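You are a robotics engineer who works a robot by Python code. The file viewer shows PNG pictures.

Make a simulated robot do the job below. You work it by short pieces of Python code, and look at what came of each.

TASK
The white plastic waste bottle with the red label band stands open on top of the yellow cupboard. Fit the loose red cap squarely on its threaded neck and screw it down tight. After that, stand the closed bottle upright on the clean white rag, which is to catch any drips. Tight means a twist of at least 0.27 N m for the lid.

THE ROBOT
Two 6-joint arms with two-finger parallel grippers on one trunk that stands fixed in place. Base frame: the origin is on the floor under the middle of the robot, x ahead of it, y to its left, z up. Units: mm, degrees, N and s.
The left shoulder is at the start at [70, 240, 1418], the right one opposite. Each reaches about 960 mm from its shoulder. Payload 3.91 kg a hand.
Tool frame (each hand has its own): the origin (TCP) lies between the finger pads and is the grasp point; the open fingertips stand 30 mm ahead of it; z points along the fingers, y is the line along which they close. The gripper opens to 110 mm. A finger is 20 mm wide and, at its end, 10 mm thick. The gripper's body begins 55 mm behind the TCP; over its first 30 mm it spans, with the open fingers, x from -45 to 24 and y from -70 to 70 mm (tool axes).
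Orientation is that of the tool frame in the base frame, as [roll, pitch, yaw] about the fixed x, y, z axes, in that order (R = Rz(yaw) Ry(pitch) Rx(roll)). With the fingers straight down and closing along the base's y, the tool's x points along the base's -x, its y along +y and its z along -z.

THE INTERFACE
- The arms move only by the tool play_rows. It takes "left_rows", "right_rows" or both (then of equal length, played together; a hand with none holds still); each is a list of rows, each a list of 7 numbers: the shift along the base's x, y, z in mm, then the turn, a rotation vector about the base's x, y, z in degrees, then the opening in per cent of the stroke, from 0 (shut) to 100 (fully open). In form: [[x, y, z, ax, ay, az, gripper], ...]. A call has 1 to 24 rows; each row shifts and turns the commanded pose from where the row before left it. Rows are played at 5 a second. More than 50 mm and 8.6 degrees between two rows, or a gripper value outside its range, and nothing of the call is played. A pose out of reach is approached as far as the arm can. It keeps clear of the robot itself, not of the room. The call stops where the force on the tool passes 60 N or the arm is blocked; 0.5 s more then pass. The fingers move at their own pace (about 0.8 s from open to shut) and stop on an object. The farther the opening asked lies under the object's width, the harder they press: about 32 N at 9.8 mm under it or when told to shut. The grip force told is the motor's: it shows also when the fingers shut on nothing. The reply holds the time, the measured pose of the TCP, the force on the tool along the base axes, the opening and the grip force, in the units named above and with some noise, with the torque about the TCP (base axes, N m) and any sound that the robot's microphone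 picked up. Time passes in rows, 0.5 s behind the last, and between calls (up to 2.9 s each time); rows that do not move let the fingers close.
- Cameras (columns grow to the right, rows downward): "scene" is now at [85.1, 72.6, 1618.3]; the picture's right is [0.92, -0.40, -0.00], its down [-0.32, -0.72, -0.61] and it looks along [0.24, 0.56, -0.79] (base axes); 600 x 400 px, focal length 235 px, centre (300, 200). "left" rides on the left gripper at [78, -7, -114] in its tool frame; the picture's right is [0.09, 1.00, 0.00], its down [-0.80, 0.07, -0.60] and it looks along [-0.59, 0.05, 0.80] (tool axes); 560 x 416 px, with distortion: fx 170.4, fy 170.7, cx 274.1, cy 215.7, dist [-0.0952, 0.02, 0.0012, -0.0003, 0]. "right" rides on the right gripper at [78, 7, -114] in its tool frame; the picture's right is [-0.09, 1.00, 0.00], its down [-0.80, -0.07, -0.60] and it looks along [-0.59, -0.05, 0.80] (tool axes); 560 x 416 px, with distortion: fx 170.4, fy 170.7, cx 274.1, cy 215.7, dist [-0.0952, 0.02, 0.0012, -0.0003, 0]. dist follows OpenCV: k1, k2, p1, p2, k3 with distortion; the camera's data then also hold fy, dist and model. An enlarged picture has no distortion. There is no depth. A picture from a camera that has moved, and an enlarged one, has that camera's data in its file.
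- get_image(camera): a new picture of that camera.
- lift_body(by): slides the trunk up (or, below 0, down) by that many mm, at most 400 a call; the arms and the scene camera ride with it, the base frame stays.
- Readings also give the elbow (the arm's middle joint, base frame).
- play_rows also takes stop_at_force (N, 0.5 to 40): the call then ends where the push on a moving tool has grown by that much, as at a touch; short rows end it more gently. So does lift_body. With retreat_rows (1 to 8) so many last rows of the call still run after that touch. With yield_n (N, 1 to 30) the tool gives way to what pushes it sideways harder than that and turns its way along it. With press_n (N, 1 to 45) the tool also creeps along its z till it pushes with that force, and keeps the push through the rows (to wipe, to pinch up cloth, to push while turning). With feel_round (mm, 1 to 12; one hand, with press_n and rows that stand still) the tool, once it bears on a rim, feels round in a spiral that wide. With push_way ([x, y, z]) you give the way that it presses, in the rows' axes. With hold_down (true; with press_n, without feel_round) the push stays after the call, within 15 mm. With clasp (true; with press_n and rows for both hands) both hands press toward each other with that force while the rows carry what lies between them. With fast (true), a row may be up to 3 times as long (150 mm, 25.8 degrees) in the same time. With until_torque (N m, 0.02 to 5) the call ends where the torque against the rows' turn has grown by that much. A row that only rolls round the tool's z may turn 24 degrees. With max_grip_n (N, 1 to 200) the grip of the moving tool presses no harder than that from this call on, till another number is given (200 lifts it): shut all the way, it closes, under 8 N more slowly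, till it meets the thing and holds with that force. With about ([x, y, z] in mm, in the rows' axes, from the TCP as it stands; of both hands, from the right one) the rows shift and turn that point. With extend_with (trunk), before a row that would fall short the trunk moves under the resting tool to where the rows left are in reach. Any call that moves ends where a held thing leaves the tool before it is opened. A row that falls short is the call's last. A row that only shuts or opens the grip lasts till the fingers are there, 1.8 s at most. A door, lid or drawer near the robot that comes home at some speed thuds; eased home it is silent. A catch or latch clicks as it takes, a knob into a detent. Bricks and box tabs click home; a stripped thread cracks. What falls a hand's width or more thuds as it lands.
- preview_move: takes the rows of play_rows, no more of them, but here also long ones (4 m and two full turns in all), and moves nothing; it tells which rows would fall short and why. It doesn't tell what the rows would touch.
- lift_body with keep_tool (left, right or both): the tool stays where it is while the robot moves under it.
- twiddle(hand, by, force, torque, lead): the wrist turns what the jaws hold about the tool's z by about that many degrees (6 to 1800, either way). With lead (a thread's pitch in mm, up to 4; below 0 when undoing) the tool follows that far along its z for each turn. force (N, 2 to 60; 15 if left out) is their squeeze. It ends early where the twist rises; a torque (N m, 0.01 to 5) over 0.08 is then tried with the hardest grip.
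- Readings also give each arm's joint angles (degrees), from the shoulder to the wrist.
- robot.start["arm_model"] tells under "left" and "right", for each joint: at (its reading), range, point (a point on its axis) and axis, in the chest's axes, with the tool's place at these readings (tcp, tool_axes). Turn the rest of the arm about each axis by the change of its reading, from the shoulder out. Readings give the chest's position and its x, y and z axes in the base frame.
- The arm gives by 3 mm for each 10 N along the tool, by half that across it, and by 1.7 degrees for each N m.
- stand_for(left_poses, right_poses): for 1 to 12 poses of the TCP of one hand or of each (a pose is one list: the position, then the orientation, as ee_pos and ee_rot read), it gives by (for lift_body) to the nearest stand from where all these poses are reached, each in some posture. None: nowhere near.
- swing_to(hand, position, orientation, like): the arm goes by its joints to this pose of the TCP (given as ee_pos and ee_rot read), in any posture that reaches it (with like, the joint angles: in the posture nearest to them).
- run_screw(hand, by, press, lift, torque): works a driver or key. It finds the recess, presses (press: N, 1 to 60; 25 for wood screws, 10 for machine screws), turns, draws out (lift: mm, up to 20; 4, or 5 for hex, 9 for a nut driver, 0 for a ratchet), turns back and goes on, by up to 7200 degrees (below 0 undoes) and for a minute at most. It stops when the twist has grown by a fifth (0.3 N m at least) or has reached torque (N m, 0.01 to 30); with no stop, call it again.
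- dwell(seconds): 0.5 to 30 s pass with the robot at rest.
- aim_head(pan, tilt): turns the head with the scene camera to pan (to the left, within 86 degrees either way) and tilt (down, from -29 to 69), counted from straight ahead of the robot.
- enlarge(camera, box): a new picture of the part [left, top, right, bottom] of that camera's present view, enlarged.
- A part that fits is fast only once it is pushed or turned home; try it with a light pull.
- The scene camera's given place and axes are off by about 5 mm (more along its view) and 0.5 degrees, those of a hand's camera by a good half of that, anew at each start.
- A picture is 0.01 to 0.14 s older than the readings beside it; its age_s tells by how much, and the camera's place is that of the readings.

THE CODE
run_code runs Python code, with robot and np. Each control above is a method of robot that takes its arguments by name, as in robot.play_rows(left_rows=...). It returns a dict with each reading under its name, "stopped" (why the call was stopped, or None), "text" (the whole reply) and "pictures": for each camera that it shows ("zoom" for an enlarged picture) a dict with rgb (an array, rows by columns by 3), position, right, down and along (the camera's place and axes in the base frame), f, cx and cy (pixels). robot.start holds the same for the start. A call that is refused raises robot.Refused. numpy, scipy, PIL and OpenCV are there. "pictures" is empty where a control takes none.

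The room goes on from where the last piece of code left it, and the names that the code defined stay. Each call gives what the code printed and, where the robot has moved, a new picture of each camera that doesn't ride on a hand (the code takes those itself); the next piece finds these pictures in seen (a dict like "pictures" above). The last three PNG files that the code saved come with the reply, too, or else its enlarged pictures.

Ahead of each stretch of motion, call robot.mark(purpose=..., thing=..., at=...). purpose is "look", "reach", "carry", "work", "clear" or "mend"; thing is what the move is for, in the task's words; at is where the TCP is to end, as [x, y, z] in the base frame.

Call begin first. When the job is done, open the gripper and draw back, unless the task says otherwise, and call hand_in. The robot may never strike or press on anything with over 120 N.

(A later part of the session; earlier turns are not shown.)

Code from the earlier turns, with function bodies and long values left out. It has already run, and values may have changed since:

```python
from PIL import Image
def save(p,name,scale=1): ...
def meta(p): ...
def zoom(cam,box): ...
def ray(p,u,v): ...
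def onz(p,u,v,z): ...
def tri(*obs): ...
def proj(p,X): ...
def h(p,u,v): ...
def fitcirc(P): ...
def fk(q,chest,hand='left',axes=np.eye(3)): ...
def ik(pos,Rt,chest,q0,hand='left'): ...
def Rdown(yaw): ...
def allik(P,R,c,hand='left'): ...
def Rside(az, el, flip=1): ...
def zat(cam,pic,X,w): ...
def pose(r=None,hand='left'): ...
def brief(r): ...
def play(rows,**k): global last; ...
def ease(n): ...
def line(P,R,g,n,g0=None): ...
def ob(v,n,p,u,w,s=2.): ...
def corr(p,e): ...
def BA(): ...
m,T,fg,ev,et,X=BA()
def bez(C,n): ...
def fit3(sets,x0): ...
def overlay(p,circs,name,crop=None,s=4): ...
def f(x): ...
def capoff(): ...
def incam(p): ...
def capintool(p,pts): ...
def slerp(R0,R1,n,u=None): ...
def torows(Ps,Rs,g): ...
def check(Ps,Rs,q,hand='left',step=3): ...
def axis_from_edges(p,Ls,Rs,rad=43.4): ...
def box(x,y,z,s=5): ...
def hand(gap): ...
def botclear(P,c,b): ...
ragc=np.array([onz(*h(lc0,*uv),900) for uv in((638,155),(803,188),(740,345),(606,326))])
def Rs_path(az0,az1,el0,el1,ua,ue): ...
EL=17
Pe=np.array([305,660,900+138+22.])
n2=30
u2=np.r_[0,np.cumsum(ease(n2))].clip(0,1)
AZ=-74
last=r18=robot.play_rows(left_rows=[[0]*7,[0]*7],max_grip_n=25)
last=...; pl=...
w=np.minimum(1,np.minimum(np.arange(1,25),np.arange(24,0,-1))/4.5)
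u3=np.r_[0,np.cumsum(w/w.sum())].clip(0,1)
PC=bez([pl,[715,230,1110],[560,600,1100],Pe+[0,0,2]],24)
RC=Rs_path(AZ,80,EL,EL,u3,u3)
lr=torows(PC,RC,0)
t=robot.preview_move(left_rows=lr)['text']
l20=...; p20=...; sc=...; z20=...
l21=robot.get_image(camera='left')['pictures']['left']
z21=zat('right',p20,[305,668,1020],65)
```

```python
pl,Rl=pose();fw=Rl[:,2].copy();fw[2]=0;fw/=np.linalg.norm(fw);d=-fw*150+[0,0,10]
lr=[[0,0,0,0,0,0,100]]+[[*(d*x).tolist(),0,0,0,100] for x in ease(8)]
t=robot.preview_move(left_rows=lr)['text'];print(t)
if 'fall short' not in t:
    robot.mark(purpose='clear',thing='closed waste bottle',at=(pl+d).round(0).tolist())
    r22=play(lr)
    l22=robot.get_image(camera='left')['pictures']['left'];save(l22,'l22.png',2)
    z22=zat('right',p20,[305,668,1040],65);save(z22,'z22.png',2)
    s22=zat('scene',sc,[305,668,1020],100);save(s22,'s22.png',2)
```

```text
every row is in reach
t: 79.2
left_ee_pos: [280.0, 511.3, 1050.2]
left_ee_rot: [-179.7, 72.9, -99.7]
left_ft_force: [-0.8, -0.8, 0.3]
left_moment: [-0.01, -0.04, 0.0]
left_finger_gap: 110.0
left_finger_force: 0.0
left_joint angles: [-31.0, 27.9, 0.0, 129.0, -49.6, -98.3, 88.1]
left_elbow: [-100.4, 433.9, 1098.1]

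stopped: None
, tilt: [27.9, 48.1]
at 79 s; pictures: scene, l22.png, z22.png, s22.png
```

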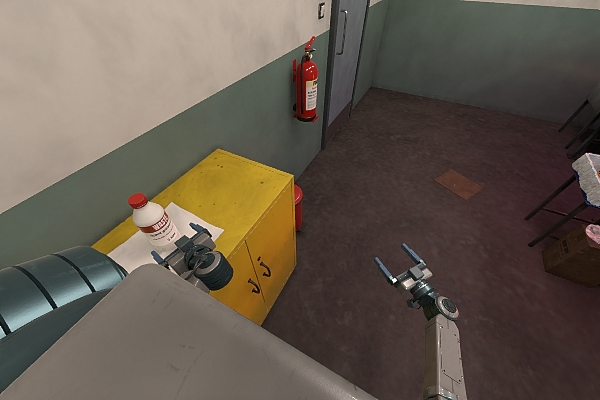

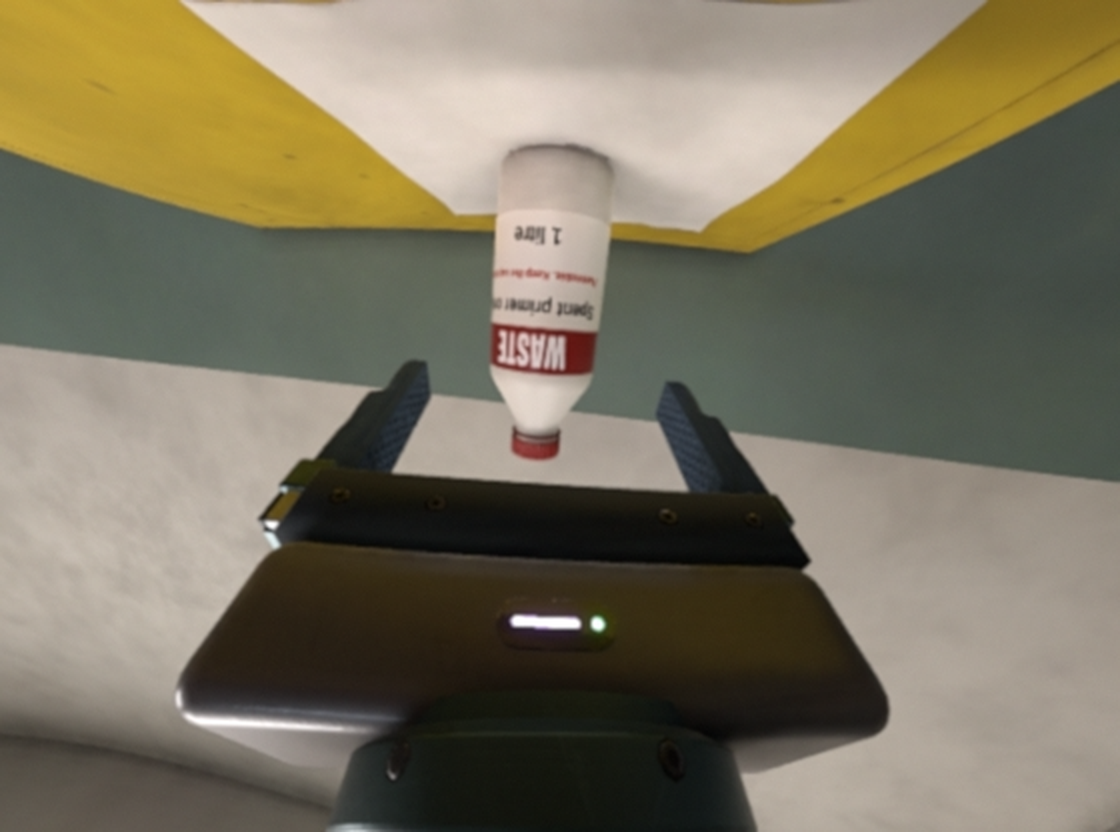

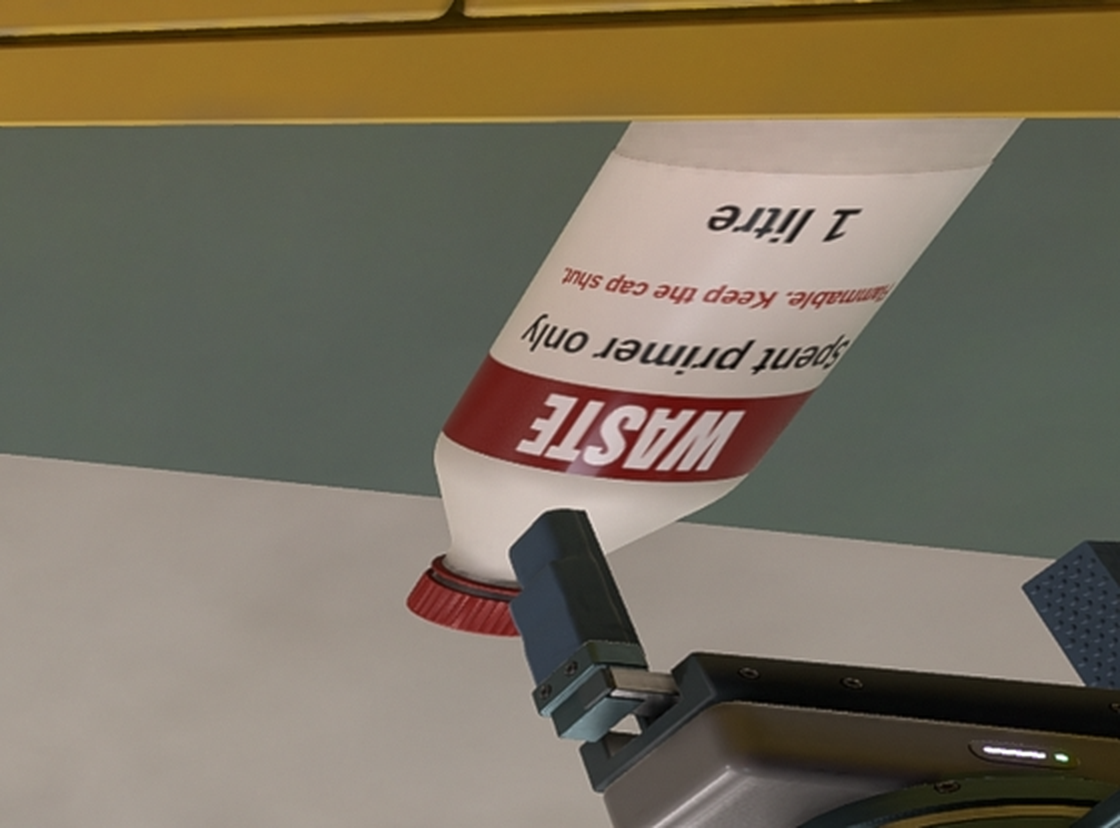

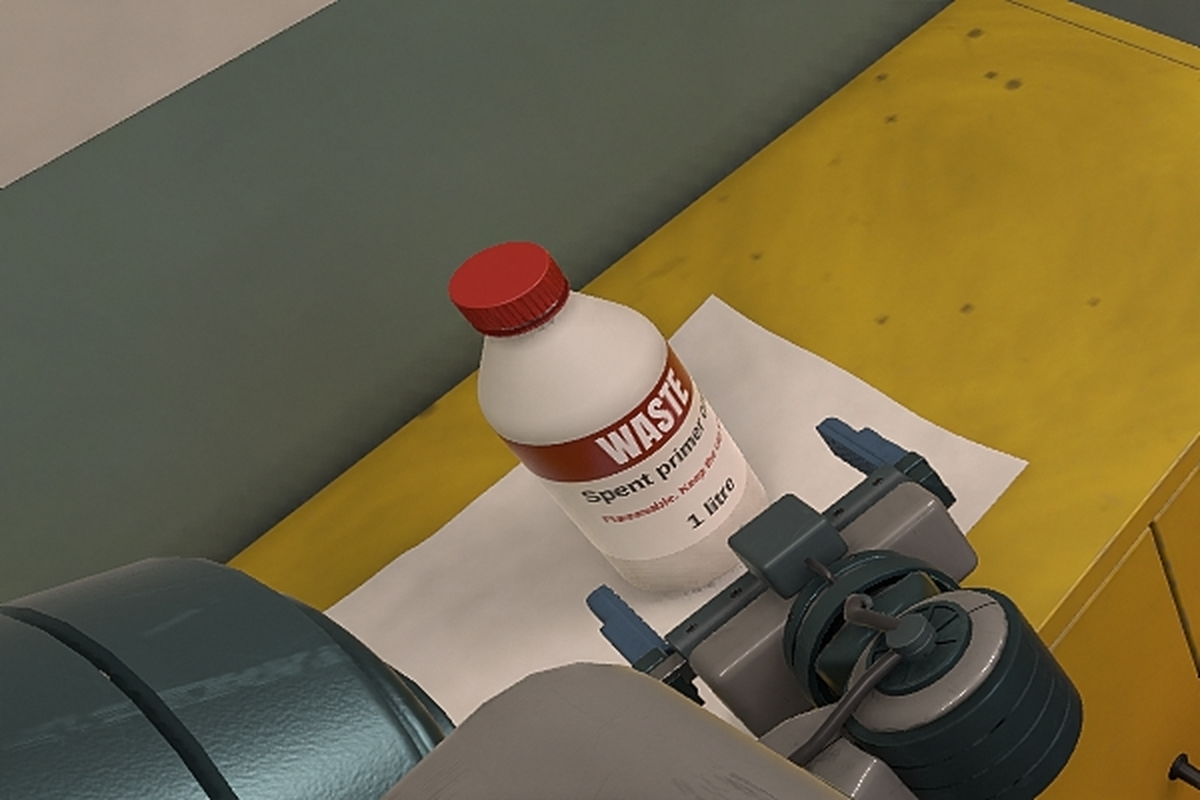

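```python
zf=zoom('left',[222,183,315,252]);Image.fromarray(np.asarray(zf['rgb'])[::-1,::-1].astype(np.uint8)).resize((1120,828),Image.LANCZOS).save('zf.png')
lc=corr(l22,m['l']);print(axis_from_edges(lc,[(500,175)],[(612,185)]),axis_from_edges(lc,[(490,345)],[(596,355)]),'rag middle',ragc.mean(0))
```

```text
[311.619 683.15 ] [308.305 666.945] rag middle [301.558 670.023 900.   ]
at 79 s; pictures: zf.png
```

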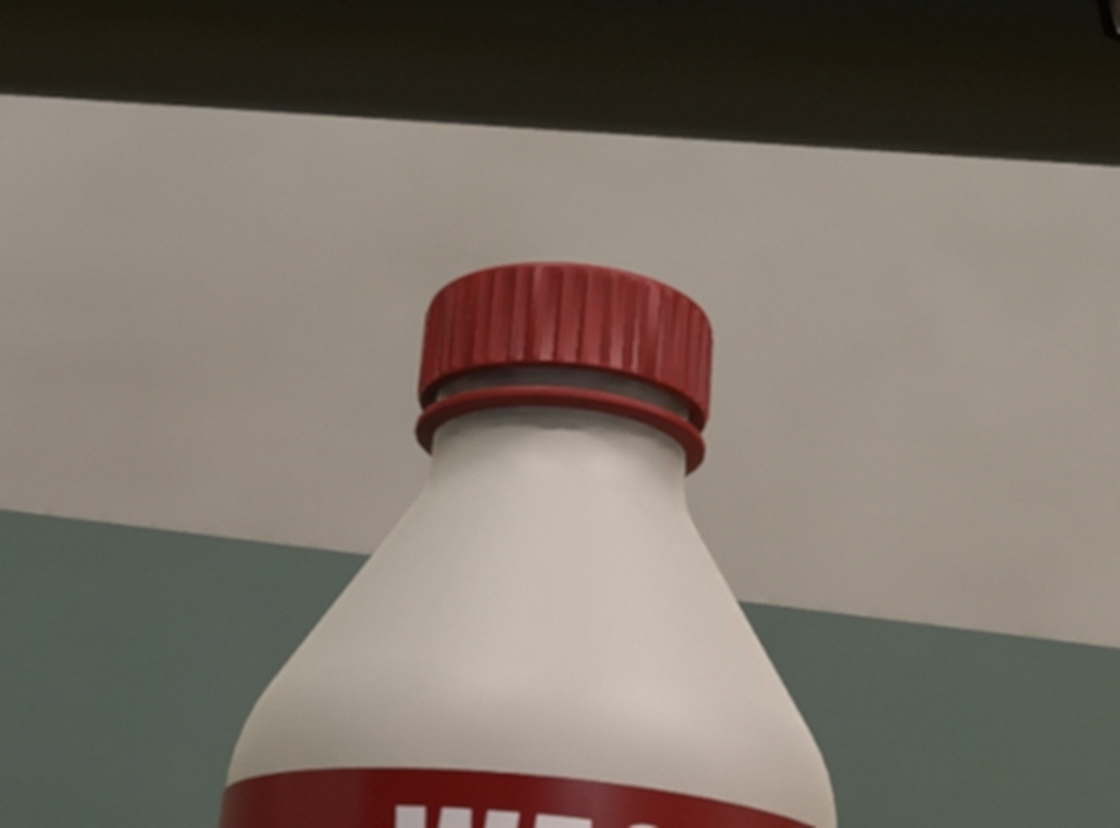

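Request:
hand_in()

```text
Handed in.
```

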